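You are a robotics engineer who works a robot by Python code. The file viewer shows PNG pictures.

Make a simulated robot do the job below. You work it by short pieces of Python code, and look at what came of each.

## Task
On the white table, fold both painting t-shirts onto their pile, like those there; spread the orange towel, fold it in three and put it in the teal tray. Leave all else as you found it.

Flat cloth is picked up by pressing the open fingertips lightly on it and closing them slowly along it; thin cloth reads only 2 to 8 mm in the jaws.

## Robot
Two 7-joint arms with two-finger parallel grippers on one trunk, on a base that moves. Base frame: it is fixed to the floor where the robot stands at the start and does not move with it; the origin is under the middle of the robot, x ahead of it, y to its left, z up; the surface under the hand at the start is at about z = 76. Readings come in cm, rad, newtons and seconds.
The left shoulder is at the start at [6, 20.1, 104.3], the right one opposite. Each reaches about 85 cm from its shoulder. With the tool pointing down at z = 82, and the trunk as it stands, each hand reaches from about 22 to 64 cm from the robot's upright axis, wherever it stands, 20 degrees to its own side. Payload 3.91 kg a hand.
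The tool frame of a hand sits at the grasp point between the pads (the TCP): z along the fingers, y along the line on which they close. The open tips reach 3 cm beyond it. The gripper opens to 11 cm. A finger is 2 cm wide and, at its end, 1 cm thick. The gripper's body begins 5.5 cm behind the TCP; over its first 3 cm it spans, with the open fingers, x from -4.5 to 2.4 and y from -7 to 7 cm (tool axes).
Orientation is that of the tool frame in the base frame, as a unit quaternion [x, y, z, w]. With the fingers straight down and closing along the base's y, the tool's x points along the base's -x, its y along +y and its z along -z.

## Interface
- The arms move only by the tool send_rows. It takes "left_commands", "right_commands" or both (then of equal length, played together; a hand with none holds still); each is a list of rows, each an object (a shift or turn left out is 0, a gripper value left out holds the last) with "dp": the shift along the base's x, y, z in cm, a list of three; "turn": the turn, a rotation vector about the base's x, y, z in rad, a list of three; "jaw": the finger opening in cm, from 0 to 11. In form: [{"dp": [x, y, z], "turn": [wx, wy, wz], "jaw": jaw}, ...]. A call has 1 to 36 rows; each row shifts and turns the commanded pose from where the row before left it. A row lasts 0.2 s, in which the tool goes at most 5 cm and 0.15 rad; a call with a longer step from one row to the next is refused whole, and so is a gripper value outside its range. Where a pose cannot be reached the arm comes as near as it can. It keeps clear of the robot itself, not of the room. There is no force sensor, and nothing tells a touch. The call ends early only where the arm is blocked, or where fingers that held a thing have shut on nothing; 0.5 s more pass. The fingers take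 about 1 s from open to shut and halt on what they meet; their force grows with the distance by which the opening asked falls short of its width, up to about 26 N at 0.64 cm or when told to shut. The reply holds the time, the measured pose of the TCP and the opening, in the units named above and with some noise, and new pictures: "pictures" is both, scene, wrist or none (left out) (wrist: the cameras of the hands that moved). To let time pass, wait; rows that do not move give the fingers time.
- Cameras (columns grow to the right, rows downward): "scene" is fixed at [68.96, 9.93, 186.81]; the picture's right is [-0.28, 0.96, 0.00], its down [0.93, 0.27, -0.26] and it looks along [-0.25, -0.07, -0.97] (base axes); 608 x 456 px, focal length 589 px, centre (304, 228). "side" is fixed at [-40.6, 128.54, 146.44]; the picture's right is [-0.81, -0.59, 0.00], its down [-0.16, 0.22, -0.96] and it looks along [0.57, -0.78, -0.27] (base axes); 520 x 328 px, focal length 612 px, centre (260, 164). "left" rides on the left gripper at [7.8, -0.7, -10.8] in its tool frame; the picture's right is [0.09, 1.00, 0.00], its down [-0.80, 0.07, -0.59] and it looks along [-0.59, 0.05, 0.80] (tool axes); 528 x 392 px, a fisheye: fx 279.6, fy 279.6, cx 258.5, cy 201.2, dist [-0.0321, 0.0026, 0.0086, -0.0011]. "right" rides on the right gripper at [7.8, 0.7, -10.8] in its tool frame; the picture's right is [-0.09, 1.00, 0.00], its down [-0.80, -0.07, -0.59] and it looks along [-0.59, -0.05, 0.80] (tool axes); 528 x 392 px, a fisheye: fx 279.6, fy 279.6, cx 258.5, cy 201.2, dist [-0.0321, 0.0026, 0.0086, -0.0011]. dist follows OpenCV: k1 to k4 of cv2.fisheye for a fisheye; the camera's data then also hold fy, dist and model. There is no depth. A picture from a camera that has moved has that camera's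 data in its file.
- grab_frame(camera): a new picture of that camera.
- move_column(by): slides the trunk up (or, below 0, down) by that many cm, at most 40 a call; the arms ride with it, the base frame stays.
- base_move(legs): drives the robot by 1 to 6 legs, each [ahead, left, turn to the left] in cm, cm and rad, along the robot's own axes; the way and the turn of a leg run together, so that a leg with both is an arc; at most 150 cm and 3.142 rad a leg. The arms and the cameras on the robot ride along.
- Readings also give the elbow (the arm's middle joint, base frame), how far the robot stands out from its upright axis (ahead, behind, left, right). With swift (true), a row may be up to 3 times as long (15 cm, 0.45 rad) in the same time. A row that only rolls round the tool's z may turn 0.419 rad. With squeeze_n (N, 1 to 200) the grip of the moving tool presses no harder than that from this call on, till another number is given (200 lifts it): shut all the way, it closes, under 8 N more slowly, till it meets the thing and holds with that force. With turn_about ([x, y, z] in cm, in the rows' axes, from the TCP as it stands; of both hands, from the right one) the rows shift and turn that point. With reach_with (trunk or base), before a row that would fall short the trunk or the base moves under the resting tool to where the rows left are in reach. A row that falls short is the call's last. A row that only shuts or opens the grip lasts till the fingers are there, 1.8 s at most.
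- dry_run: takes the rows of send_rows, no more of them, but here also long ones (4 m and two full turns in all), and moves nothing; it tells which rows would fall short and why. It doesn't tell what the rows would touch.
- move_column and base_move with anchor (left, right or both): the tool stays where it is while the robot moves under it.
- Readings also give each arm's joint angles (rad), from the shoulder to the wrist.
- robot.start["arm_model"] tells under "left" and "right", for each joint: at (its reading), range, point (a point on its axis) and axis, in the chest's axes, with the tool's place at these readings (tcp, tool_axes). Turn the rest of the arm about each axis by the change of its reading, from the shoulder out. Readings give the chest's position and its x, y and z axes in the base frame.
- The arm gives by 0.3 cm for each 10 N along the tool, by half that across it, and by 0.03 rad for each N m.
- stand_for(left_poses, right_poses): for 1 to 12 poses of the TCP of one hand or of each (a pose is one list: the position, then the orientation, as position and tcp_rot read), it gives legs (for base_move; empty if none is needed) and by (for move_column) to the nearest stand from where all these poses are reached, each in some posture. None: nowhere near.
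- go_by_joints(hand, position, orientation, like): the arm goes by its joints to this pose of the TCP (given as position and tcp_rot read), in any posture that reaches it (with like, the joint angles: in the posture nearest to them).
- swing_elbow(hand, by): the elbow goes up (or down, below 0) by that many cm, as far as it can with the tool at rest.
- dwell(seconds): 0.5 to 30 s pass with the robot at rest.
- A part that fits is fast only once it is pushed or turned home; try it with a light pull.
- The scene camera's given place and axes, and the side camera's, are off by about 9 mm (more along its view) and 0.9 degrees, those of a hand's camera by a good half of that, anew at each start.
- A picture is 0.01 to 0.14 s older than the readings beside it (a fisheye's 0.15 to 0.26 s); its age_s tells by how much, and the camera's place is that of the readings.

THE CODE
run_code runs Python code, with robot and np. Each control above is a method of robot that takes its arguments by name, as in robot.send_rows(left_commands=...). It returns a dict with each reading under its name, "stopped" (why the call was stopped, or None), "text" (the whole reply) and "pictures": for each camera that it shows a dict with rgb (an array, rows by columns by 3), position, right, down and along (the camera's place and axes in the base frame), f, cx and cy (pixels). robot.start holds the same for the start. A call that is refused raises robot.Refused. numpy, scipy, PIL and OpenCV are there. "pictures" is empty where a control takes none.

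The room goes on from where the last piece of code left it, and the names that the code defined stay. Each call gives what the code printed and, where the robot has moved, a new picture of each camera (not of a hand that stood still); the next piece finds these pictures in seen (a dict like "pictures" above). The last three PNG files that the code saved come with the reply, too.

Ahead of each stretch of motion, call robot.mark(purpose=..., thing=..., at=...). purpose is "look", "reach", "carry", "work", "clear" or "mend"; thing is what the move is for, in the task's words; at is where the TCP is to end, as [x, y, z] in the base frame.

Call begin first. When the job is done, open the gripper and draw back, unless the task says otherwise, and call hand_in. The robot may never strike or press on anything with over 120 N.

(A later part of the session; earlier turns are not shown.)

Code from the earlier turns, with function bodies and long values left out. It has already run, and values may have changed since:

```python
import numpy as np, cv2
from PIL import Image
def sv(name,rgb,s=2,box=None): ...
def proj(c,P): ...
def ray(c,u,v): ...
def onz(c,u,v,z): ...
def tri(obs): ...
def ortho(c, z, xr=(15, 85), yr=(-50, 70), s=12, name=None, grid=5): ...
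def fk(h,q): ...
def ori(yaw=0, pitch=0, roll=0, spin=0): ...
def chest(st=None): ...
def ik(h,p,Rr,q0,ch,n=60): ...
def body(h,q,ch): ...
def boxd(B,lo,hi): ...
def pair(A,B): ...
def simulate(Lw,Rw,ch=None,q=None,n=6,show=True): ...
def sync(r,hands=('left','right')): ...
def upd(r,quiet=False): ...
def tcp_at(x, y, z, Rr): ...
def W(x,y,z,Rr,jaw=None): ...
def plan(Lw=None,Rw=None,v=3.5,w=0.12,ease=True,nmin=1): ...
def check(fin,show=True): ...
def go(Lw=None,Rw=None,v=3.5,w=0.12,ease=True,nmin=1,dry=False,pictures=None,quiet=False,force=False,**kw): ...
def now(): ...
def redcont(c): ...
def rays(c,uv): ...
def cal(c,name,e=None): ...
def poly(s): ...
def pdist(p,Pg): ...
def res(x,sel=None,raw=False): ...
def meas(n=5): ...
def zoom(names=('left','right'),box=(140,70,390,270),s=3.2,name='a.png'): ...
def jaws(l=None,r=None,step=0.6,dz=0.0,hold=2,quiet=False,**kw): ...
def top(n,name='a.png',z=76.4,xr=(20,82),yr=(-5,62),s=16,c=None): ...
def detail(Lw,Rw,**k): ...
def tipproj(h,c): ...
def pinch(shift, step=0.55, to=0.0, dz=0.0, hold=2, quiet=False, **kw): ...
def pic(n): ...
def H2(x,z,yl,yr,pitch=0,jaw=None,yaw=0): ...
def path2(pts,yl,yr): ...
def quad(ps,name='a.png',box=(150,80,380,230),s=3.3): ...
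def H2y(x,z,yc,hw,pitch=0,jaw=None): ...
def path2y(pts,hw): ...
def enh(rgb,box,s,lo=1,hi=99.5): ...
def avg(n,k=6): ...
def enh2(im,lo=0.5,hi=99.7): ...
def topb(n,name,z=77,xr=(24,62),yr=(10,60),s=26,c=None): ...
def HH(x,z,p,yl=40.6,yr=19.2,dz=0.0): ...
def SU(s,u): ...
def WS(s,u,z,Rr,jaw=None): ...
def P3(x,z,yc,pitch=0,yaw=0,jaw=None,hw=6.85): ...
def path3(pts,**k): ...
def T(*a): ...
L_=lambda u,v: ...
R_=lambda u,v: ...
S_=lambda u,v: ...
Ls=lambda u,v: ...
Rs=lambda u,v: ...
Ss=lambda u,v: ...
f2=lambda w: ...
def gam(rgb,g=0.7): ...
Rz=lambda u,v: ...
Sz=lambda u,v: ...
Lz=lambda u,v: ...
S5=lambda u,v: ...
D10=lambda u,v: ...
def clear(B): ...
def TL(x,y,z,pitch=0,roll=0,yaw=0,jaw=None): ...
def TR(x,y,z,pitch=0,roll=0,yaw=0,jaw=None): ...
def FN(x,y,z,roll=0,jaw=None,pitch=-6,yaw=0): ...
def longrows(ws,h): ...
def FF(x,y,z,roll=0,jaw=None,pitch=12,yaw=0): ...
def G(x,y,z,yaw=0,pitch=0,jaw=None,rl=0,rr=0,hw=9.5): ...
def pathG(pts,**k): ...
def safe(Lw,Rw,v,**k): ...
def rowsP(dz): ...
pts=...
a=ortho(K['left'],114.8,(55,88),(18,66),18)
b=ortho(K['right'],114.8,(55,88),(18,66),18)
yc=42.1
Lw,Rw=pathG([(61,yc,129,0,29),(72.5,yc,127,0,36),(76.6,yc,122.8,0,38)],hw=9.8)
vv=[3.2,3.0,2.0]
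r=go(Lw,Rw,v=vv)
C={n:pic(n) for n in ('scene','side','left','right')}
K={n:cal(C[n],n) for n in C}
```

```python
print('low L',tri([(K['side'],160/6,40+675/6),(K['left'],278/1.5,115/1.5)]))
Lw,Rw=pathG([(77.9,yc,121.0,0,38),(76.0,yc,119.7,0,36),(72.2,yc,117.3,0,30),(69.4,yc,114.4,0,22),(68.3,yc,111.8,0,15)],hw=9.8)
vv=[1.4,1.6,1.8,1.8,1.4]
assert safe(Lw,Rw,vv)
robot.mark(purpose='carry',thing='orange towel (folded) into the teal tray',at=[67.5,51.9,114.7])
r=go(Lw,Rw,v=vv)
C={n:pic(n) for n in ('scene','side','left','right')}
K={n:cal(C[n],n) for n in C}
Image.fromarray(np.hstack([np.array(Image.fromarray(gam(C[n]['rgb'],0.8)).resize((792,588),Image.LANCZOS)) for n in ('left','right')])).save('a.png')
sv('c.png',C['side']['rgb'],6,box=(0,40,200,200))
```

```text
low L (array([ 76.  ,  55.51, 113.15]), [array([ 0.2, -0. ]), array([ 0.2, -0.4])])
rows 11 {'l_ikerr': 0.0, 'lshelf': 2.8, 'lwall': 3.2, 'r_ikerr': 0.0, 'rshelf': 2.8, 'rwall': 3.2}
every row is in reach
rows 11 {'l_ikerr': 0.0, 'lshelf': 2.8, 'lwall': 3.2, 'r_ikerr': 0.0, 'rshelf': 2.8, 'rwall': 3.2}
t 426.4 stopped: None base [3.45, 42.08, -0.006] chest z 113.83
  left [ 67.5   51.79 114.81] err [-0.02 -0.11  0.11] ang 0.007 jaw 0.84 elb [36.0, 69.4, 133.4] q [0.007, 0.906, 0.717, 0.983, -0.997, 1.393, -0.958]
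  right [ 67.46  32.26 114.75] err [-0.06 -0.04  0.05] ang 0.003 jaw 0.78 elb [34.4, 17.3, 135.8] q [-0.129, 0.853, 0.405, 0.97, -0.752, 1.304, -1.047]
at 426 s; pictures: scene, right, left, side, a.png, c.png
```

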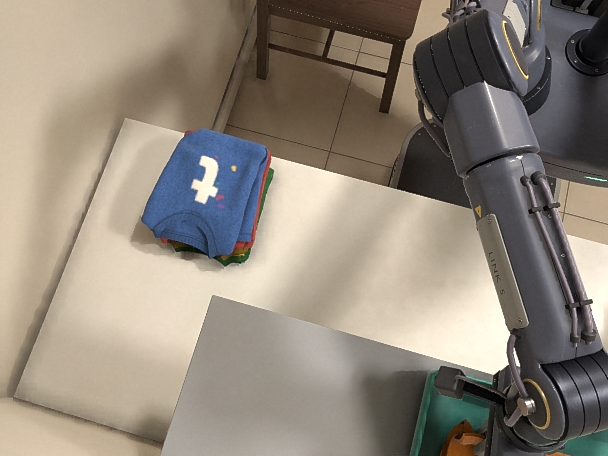

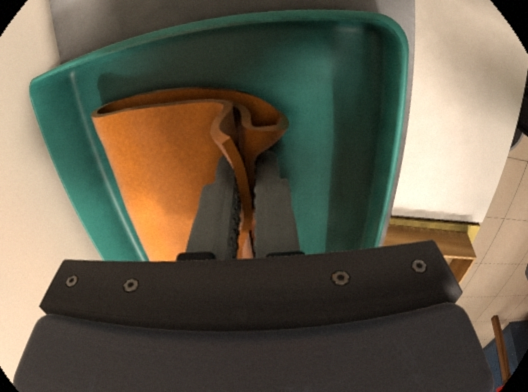

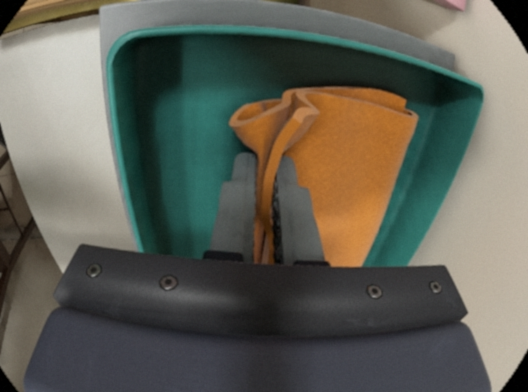

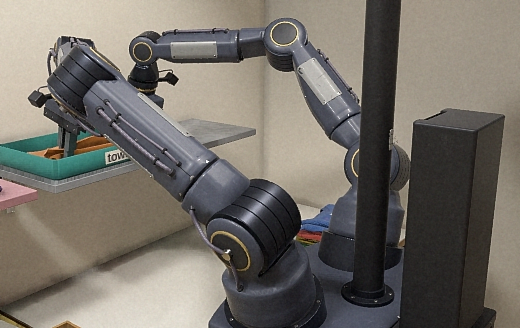

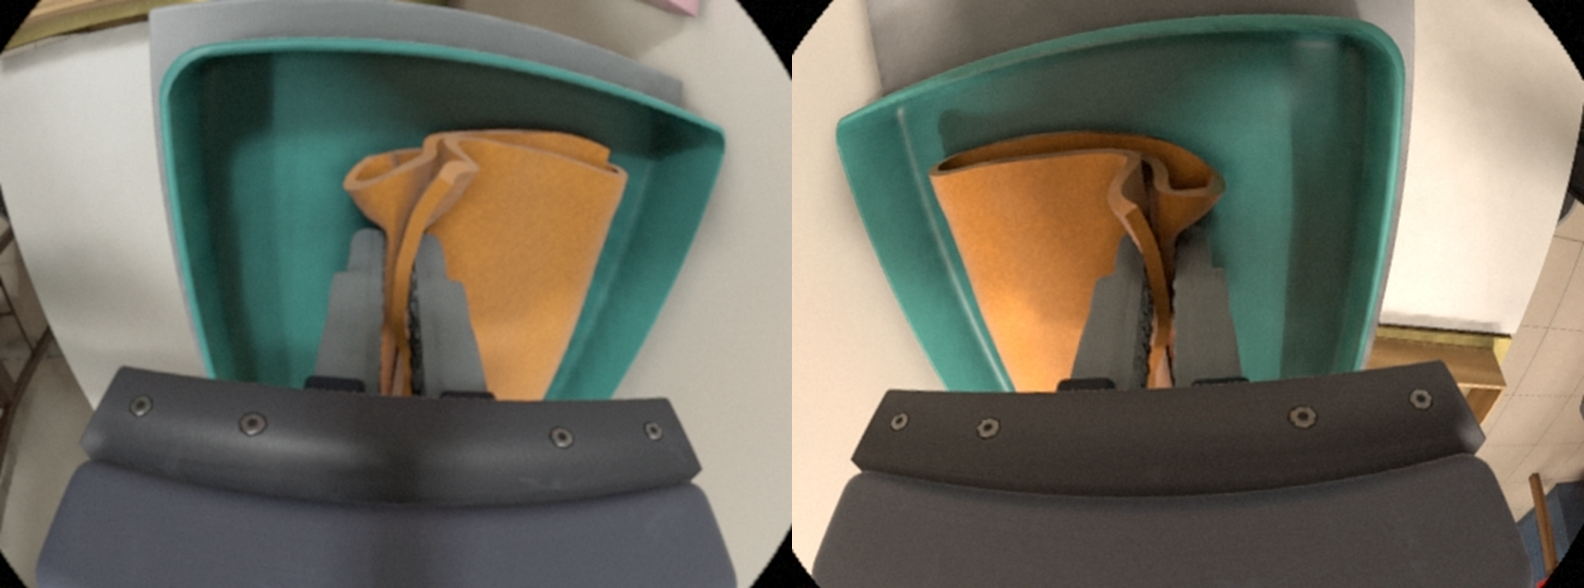

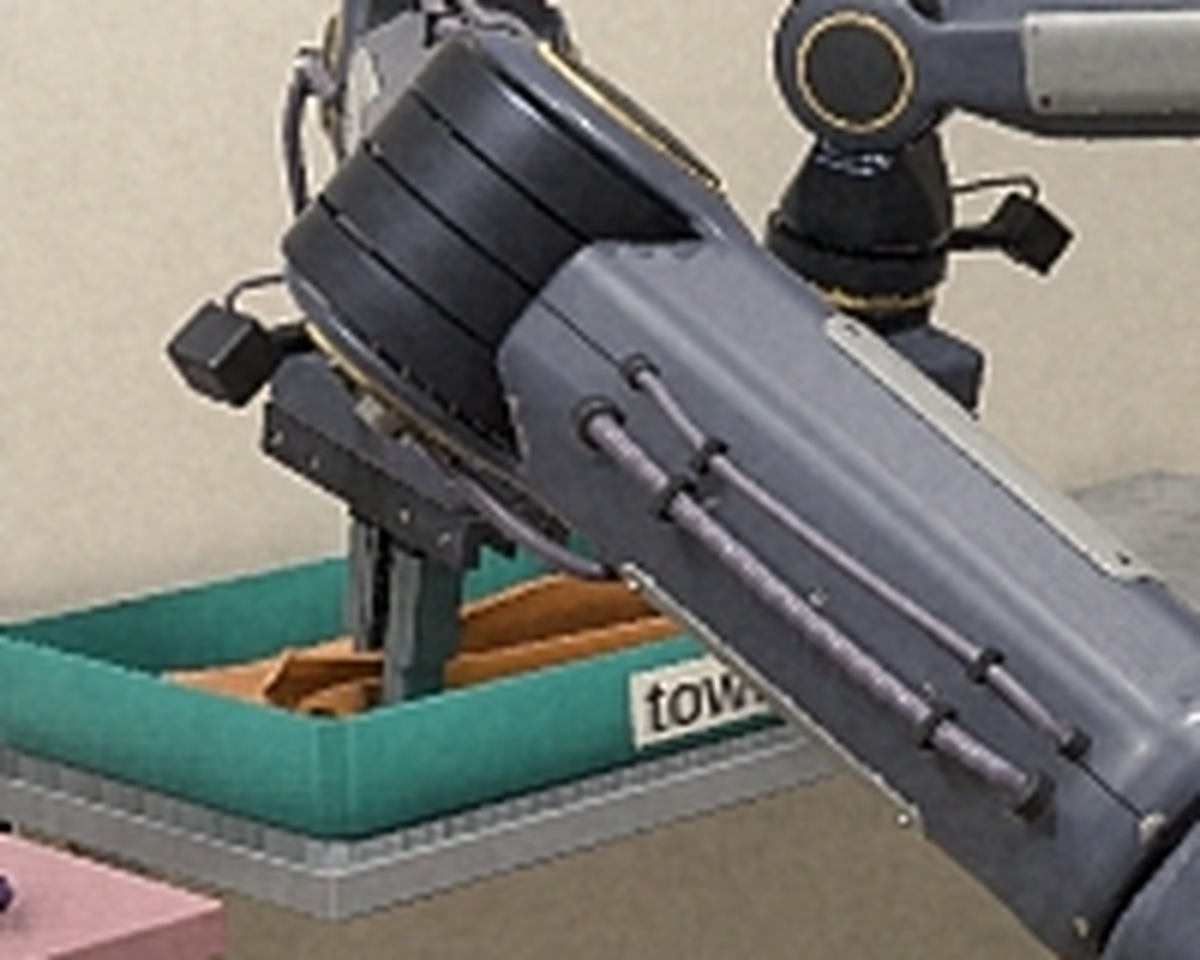

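```python
Lw,Rw=pathG([(68.0,yc,111.85,0,13,2.6),(65.7,yc,111.95,0,3,2.6),(65.8,yc,114.0,0,3,2.6),(66.3,yc,119,0,6,2.6)],hw=9.8)
vv=[0.12,1.0,1.5,2.2]
assert safe(Lw,Rw,vv)
robot.mark(purpose='clear',thing='orange towel in the teal tray',at=[66,51.9,122])
r=go(Lw,Rw,v=vv)
C={n:avg(n,3) for n in ('scene','side','left','right')}
K={n:cal(C[n],n) for n in C}
Image.fromarray(np.hstack([np.array(Image.fromarray(gam(C[n]['rgb'],0.8)).resize((792,588),Image.LANCZOS)) for n in ('left','right')])).save('a.png')
sv('c.png',C['side']['rgb'],6,box=(0,40,200,200))
a=ortho(K['left'],111.5,(57,86),(20,64),20); b=ortho(K['right'],111.5,(57,86),(20,64),20)
Image.fromarray(np.hstack([gam(a),gam(b)])).save('b.png')
```

```text
rows 9 {'l_ikerr': 0.0, 'lshelf': 2.9, 'lwall': 7.9, 'r_ikerr': 0.0, 'rshelf': 2.9, 'rwall': 7.9}
every row is in reach
rows 9 {'l_ikerr': 0.0, 'lshelf': 2.9, 'lwall': 7.9, 'r_ikerr': 0.0, 'rshelf': 2.9, 'rwall': 7.9}
t 428.8 stopped: None base [3.45, 42.08, -0.006] chest z 113.82
  left [ 65.93  51.78 121.97] err [-0.06 -0.12 -0.01] ang 0.002 jaw 2.54 elb [36.6, 65.1, 133.7] q [-0.147, 0.948, 0.691, 0.609, -0.916, 1.759, -1.117]
  right [ 65.94  32.23 122.04] err [-0.05 -0.07  0.06] ang 0.003 jaw 2.59 elb [35.4, 20.7, 135.1] q [-0.232, 0.923, 0.403, 0.586, -0.684, 1.714, -1.19]
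at 429 s; pictures: scene, right, left, side, a.png, c.png, b.png
```

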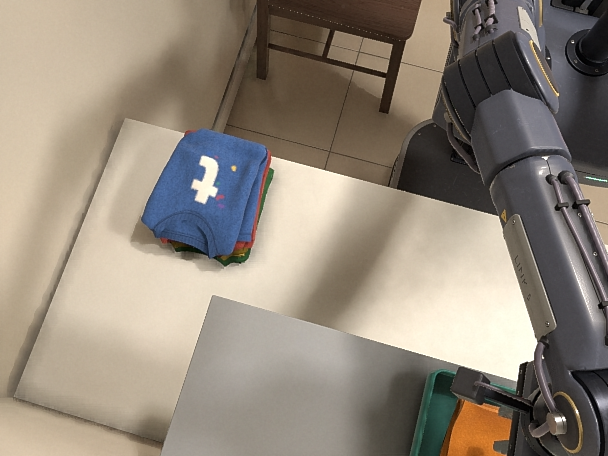

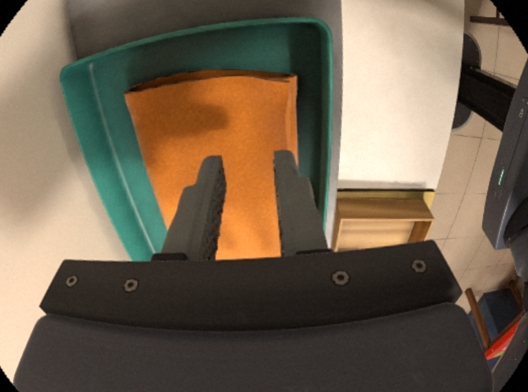

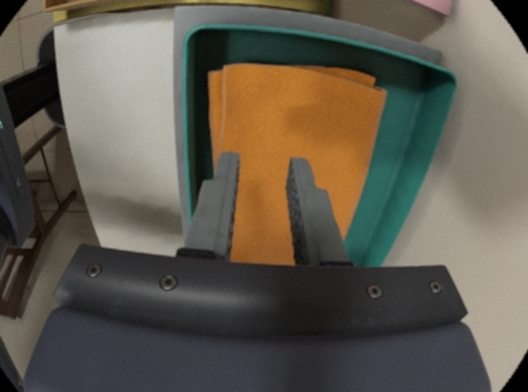

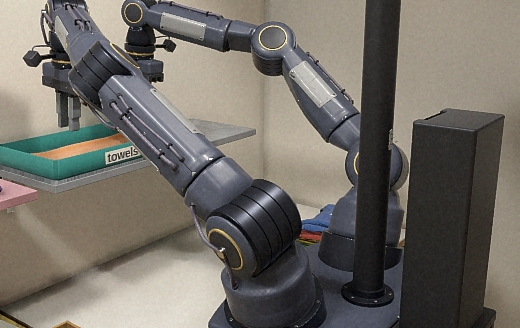

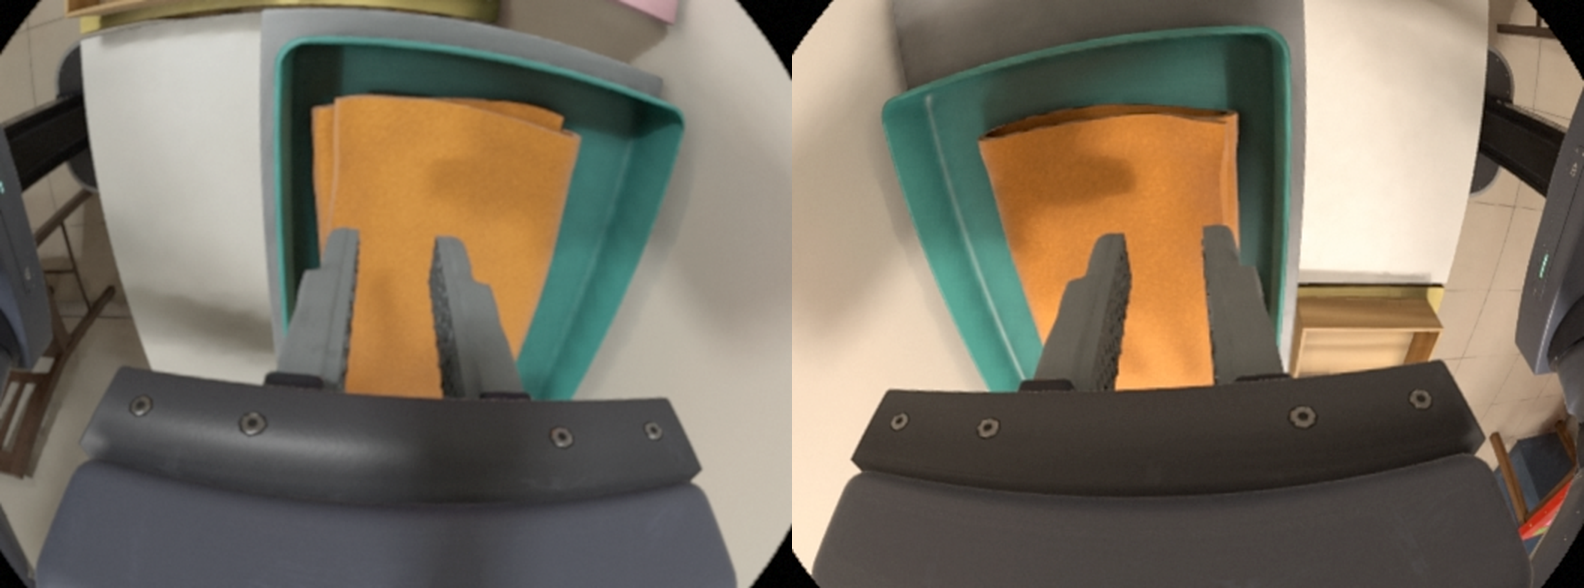

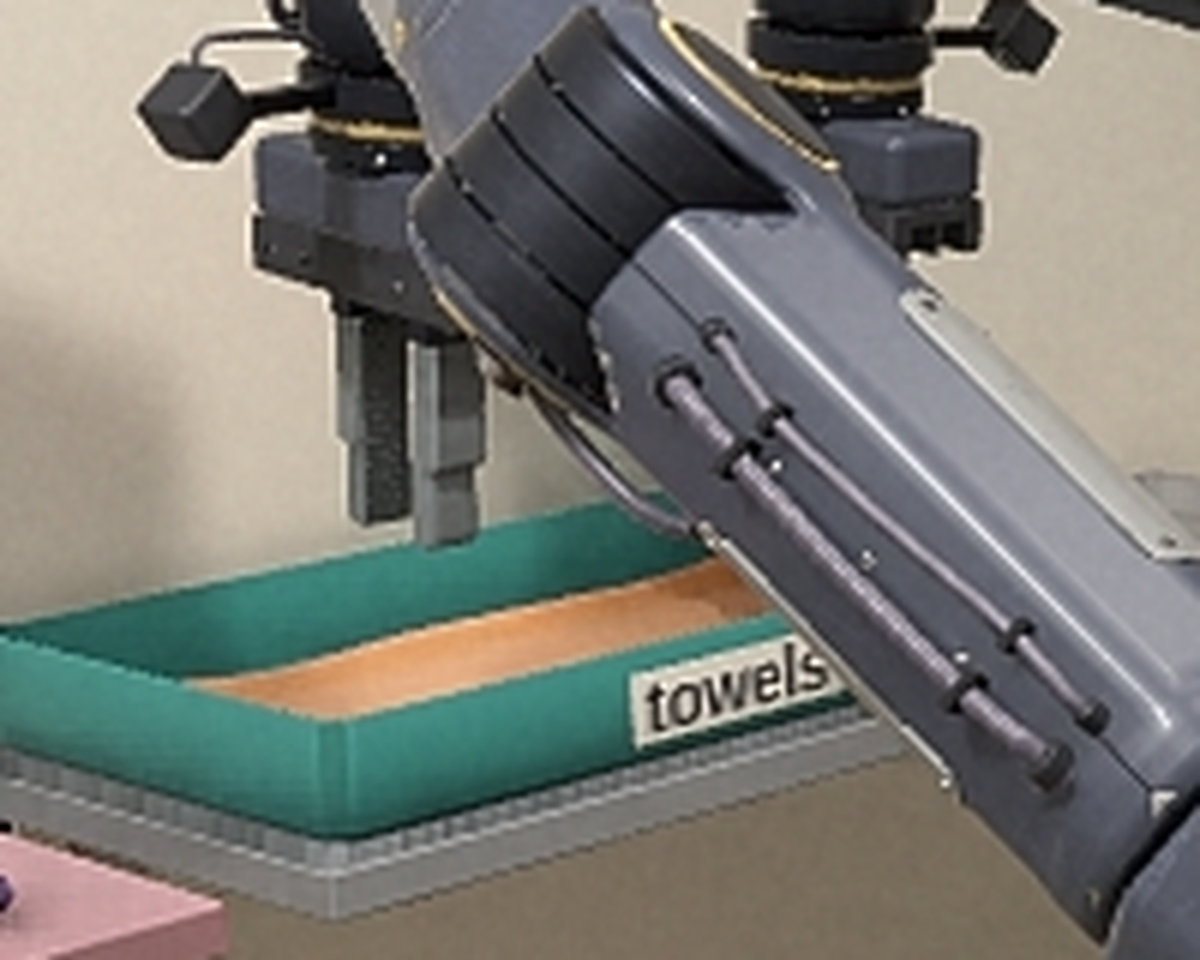

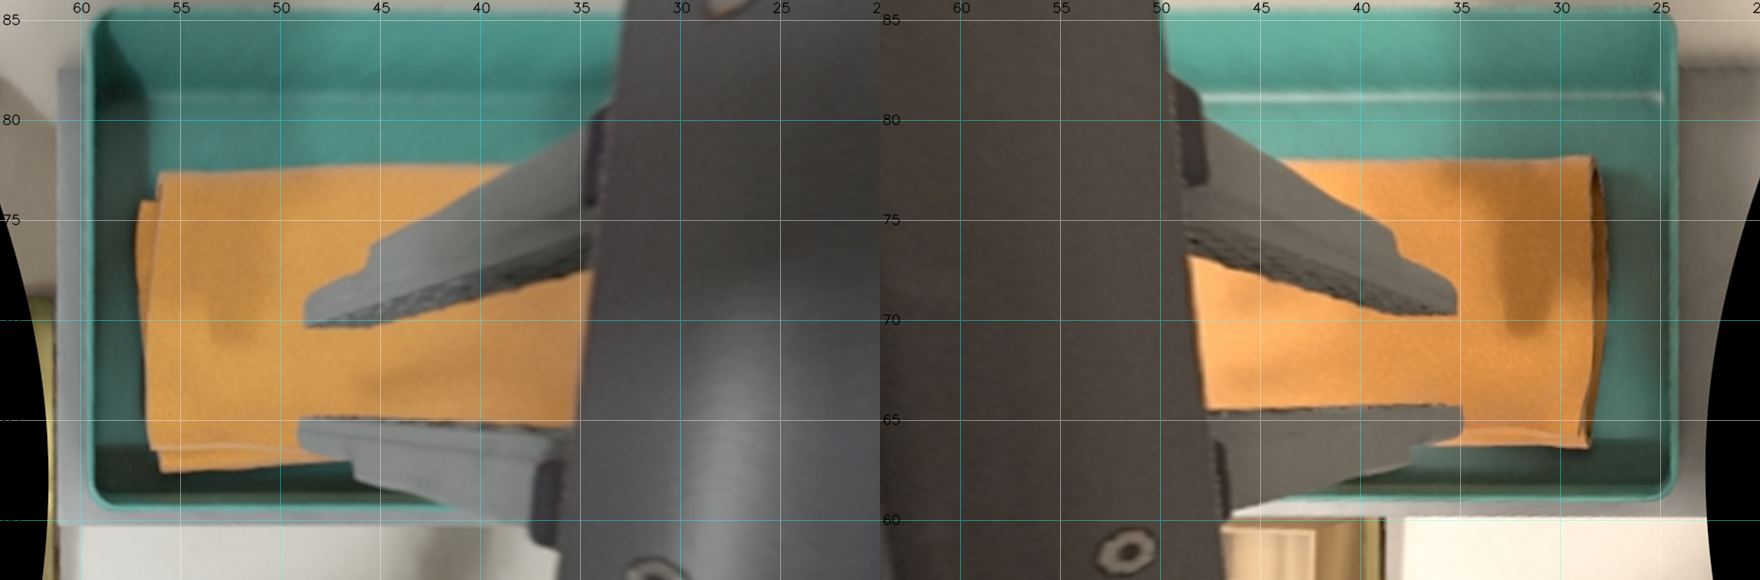

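```python
Lw,Rw=pathG([(60,yc,123.5,0,12,5.0),(42,yc,125,0,18,8.0)],hw=11.5)
assert safe(Lw,Rw,3.5)
robot.mark(purpose='clear',thing='hands back from the teal tray',at=[41,53.6,127.9])
r=go(Lw,Rw,v=3.5)
C={n:avg(n,5) for n in ('scene','side','left','right')}
K={n:cal(C[n],n) for n in C}
def g(P,n):
    x=P[n] if n in P else P['pictures'][n]
    return x['rgb']
S0_=robot.start['pictures']
Image.fromarray(np.vstack([np.hstack([S0_['scene']['rgb'],C['scene']['rgb']]),np.pad(np.hstack([S0_['side']['rgb'],C['side']['rgb']]),((0,0),(0,176),(0,0)))])).resize((1702,1098),Image.LANCZOS).save('a.png')
Image.fromarray(np.hstack([np.array(Image.fromarray(gam(C[n]['rgb'],0.8)).resize((792,588),Image.LANCZOS)) for n in ('left','right')])).save('b.png')
sv('c.png',C['scene']['rgb'],5,box=(110,100,320,290))
```

```text
rows 10 {'l_ikerr': 0.0, 'lwall': 9.4, 'r_ikerr': 0.0, 'rwall': 9.4}
every row is in reach
rows 10 {'l_ikerr': 0.0, 'lwall': 9.4, 'r_ikerr': 0.0, 'rwall': 9.4}
t 431.6 stopped: None base [3.45, 42.08, -0.006] chest z 113.77
  left [ 41.01  53.53 127.85] err [-0.06 -0.07 -0.  ] ang 0.002 jaw 8.07 elb [11.4, 74.3, 145.3] q [0.243, 0.059, 0.948, 1.702, -0.525, 1.405, -0.827]
  right [ 41.    30.51 127.9 ] err [-0.07 -0.09  0.05] ang 0.001 jaw 8.1 elb [10.5, 10.6, 145.6] q [-0.175, 0.042, 0.506, 1.698, -0.494, 1.388, -0.866]
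at 432 s; pictures: scene, right, left, side, a.png, b.png, c.png
```

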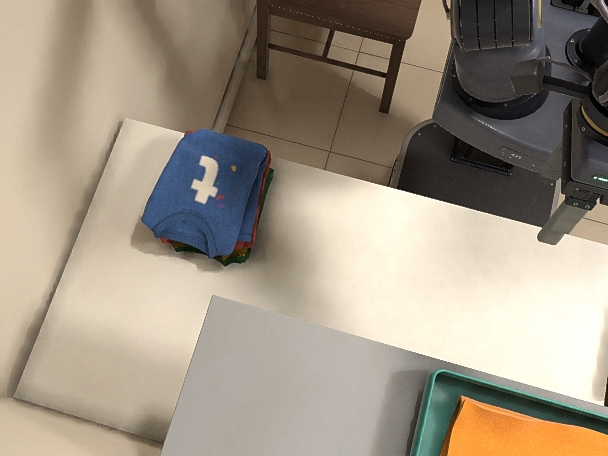

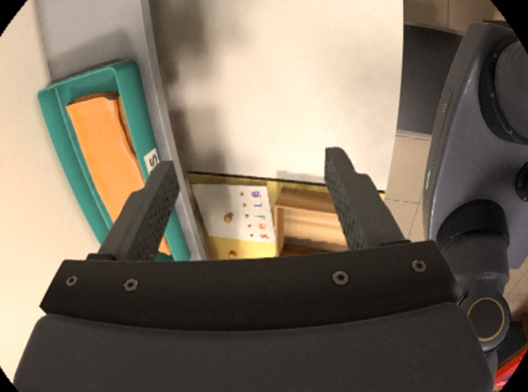

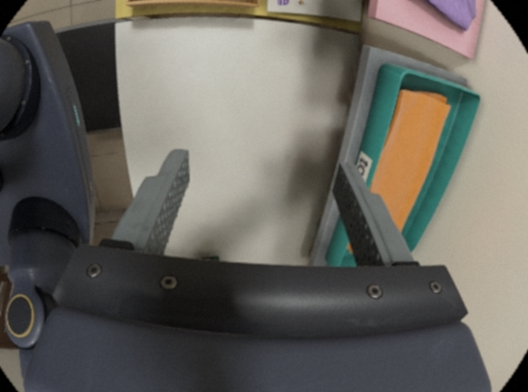

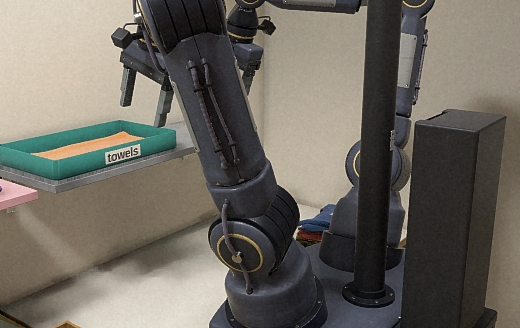

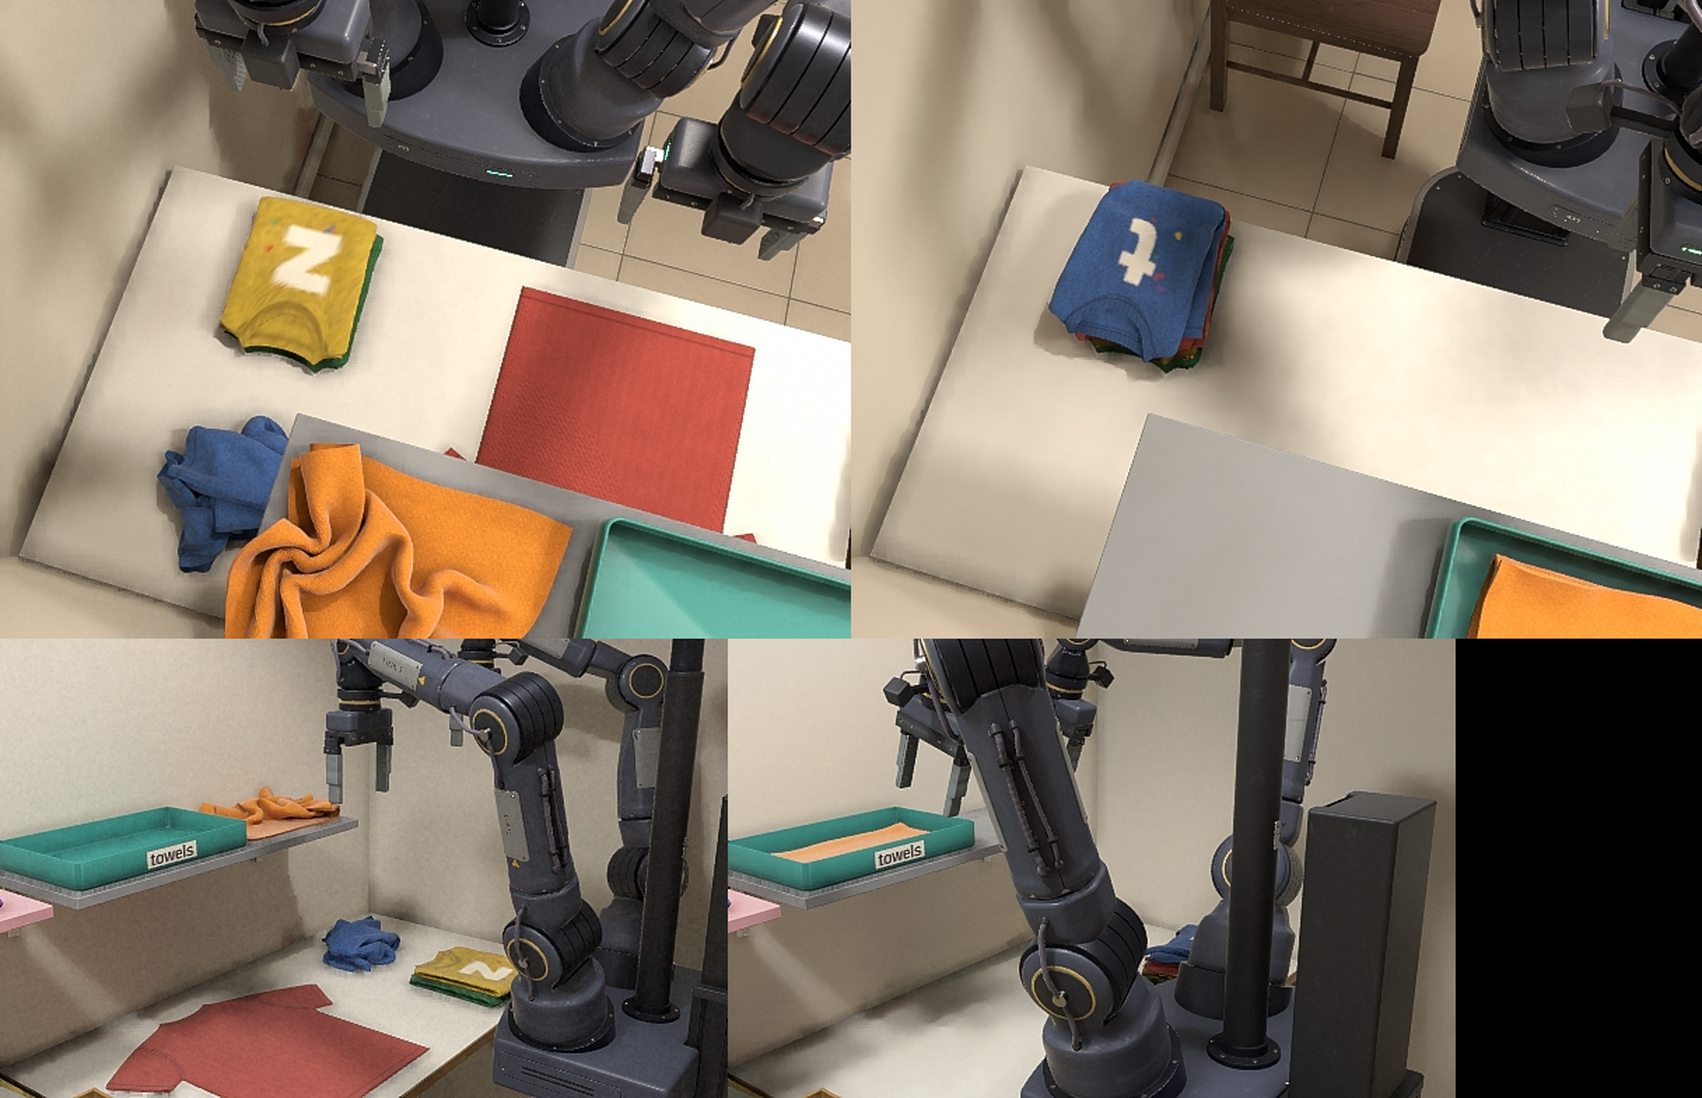

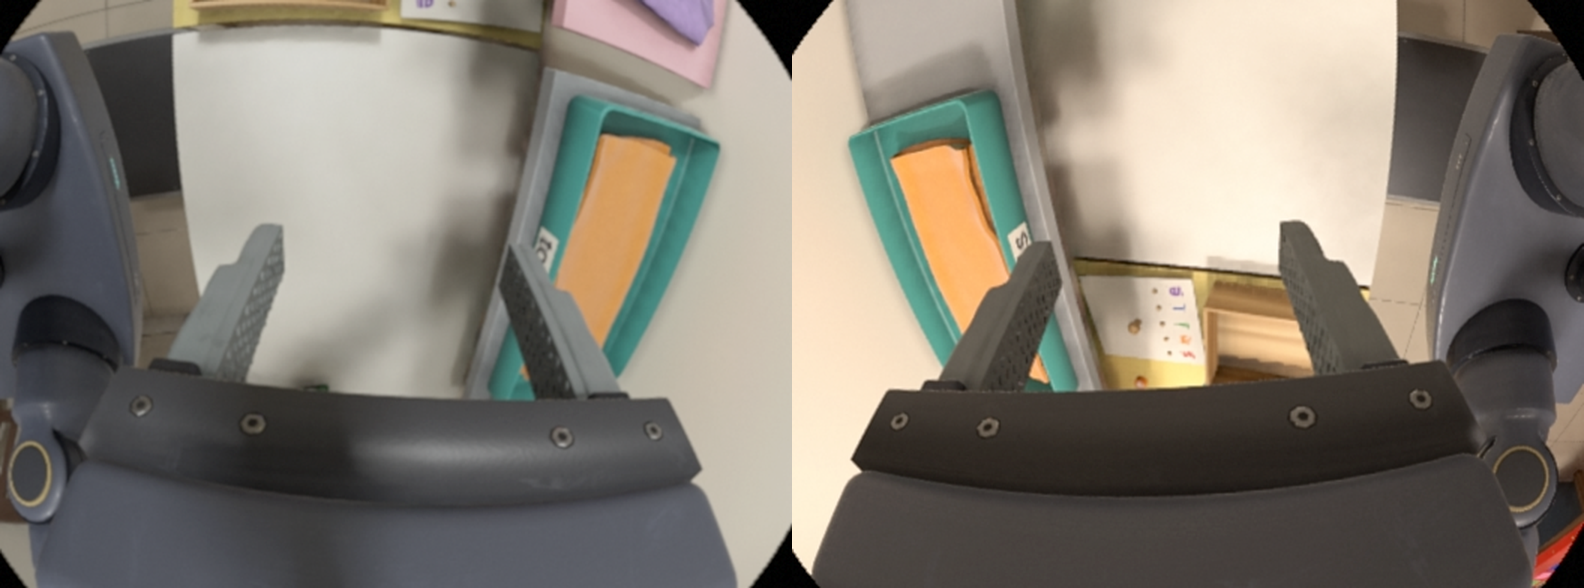

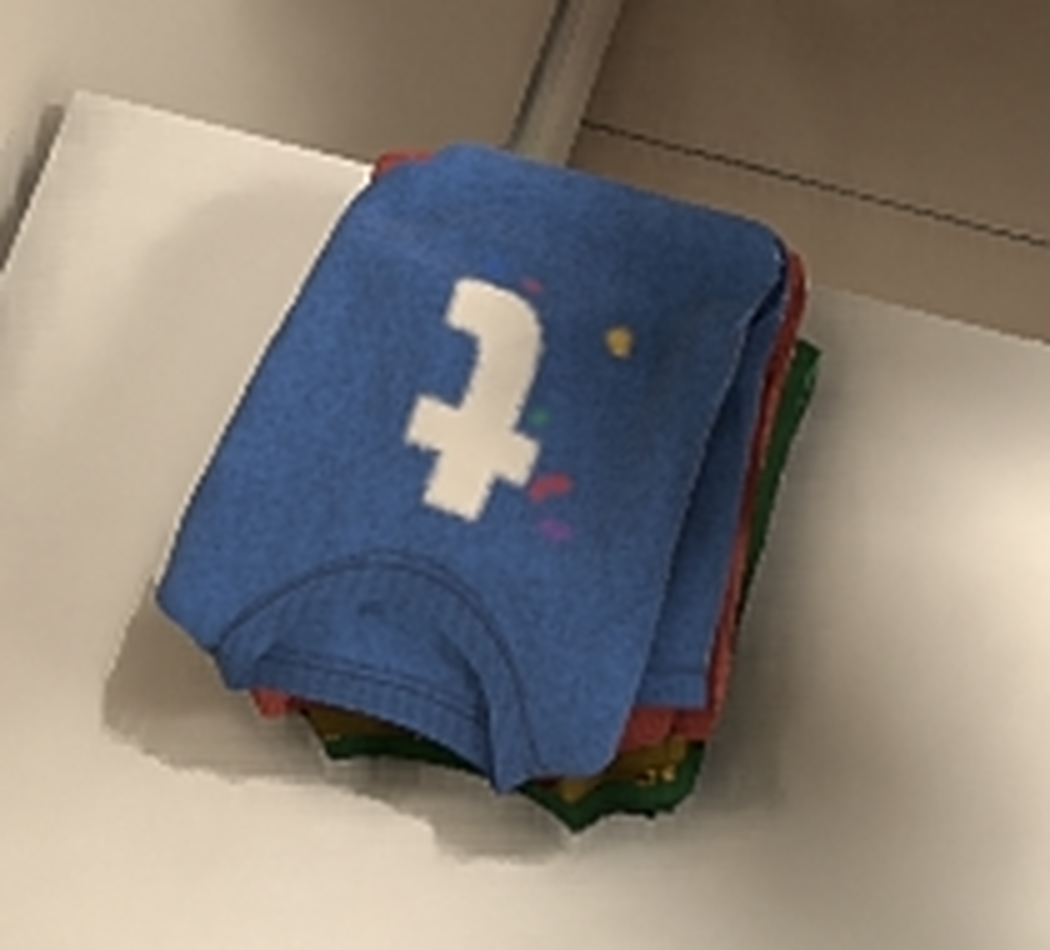

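Request:
hand_in()

```text
Handed in.
```

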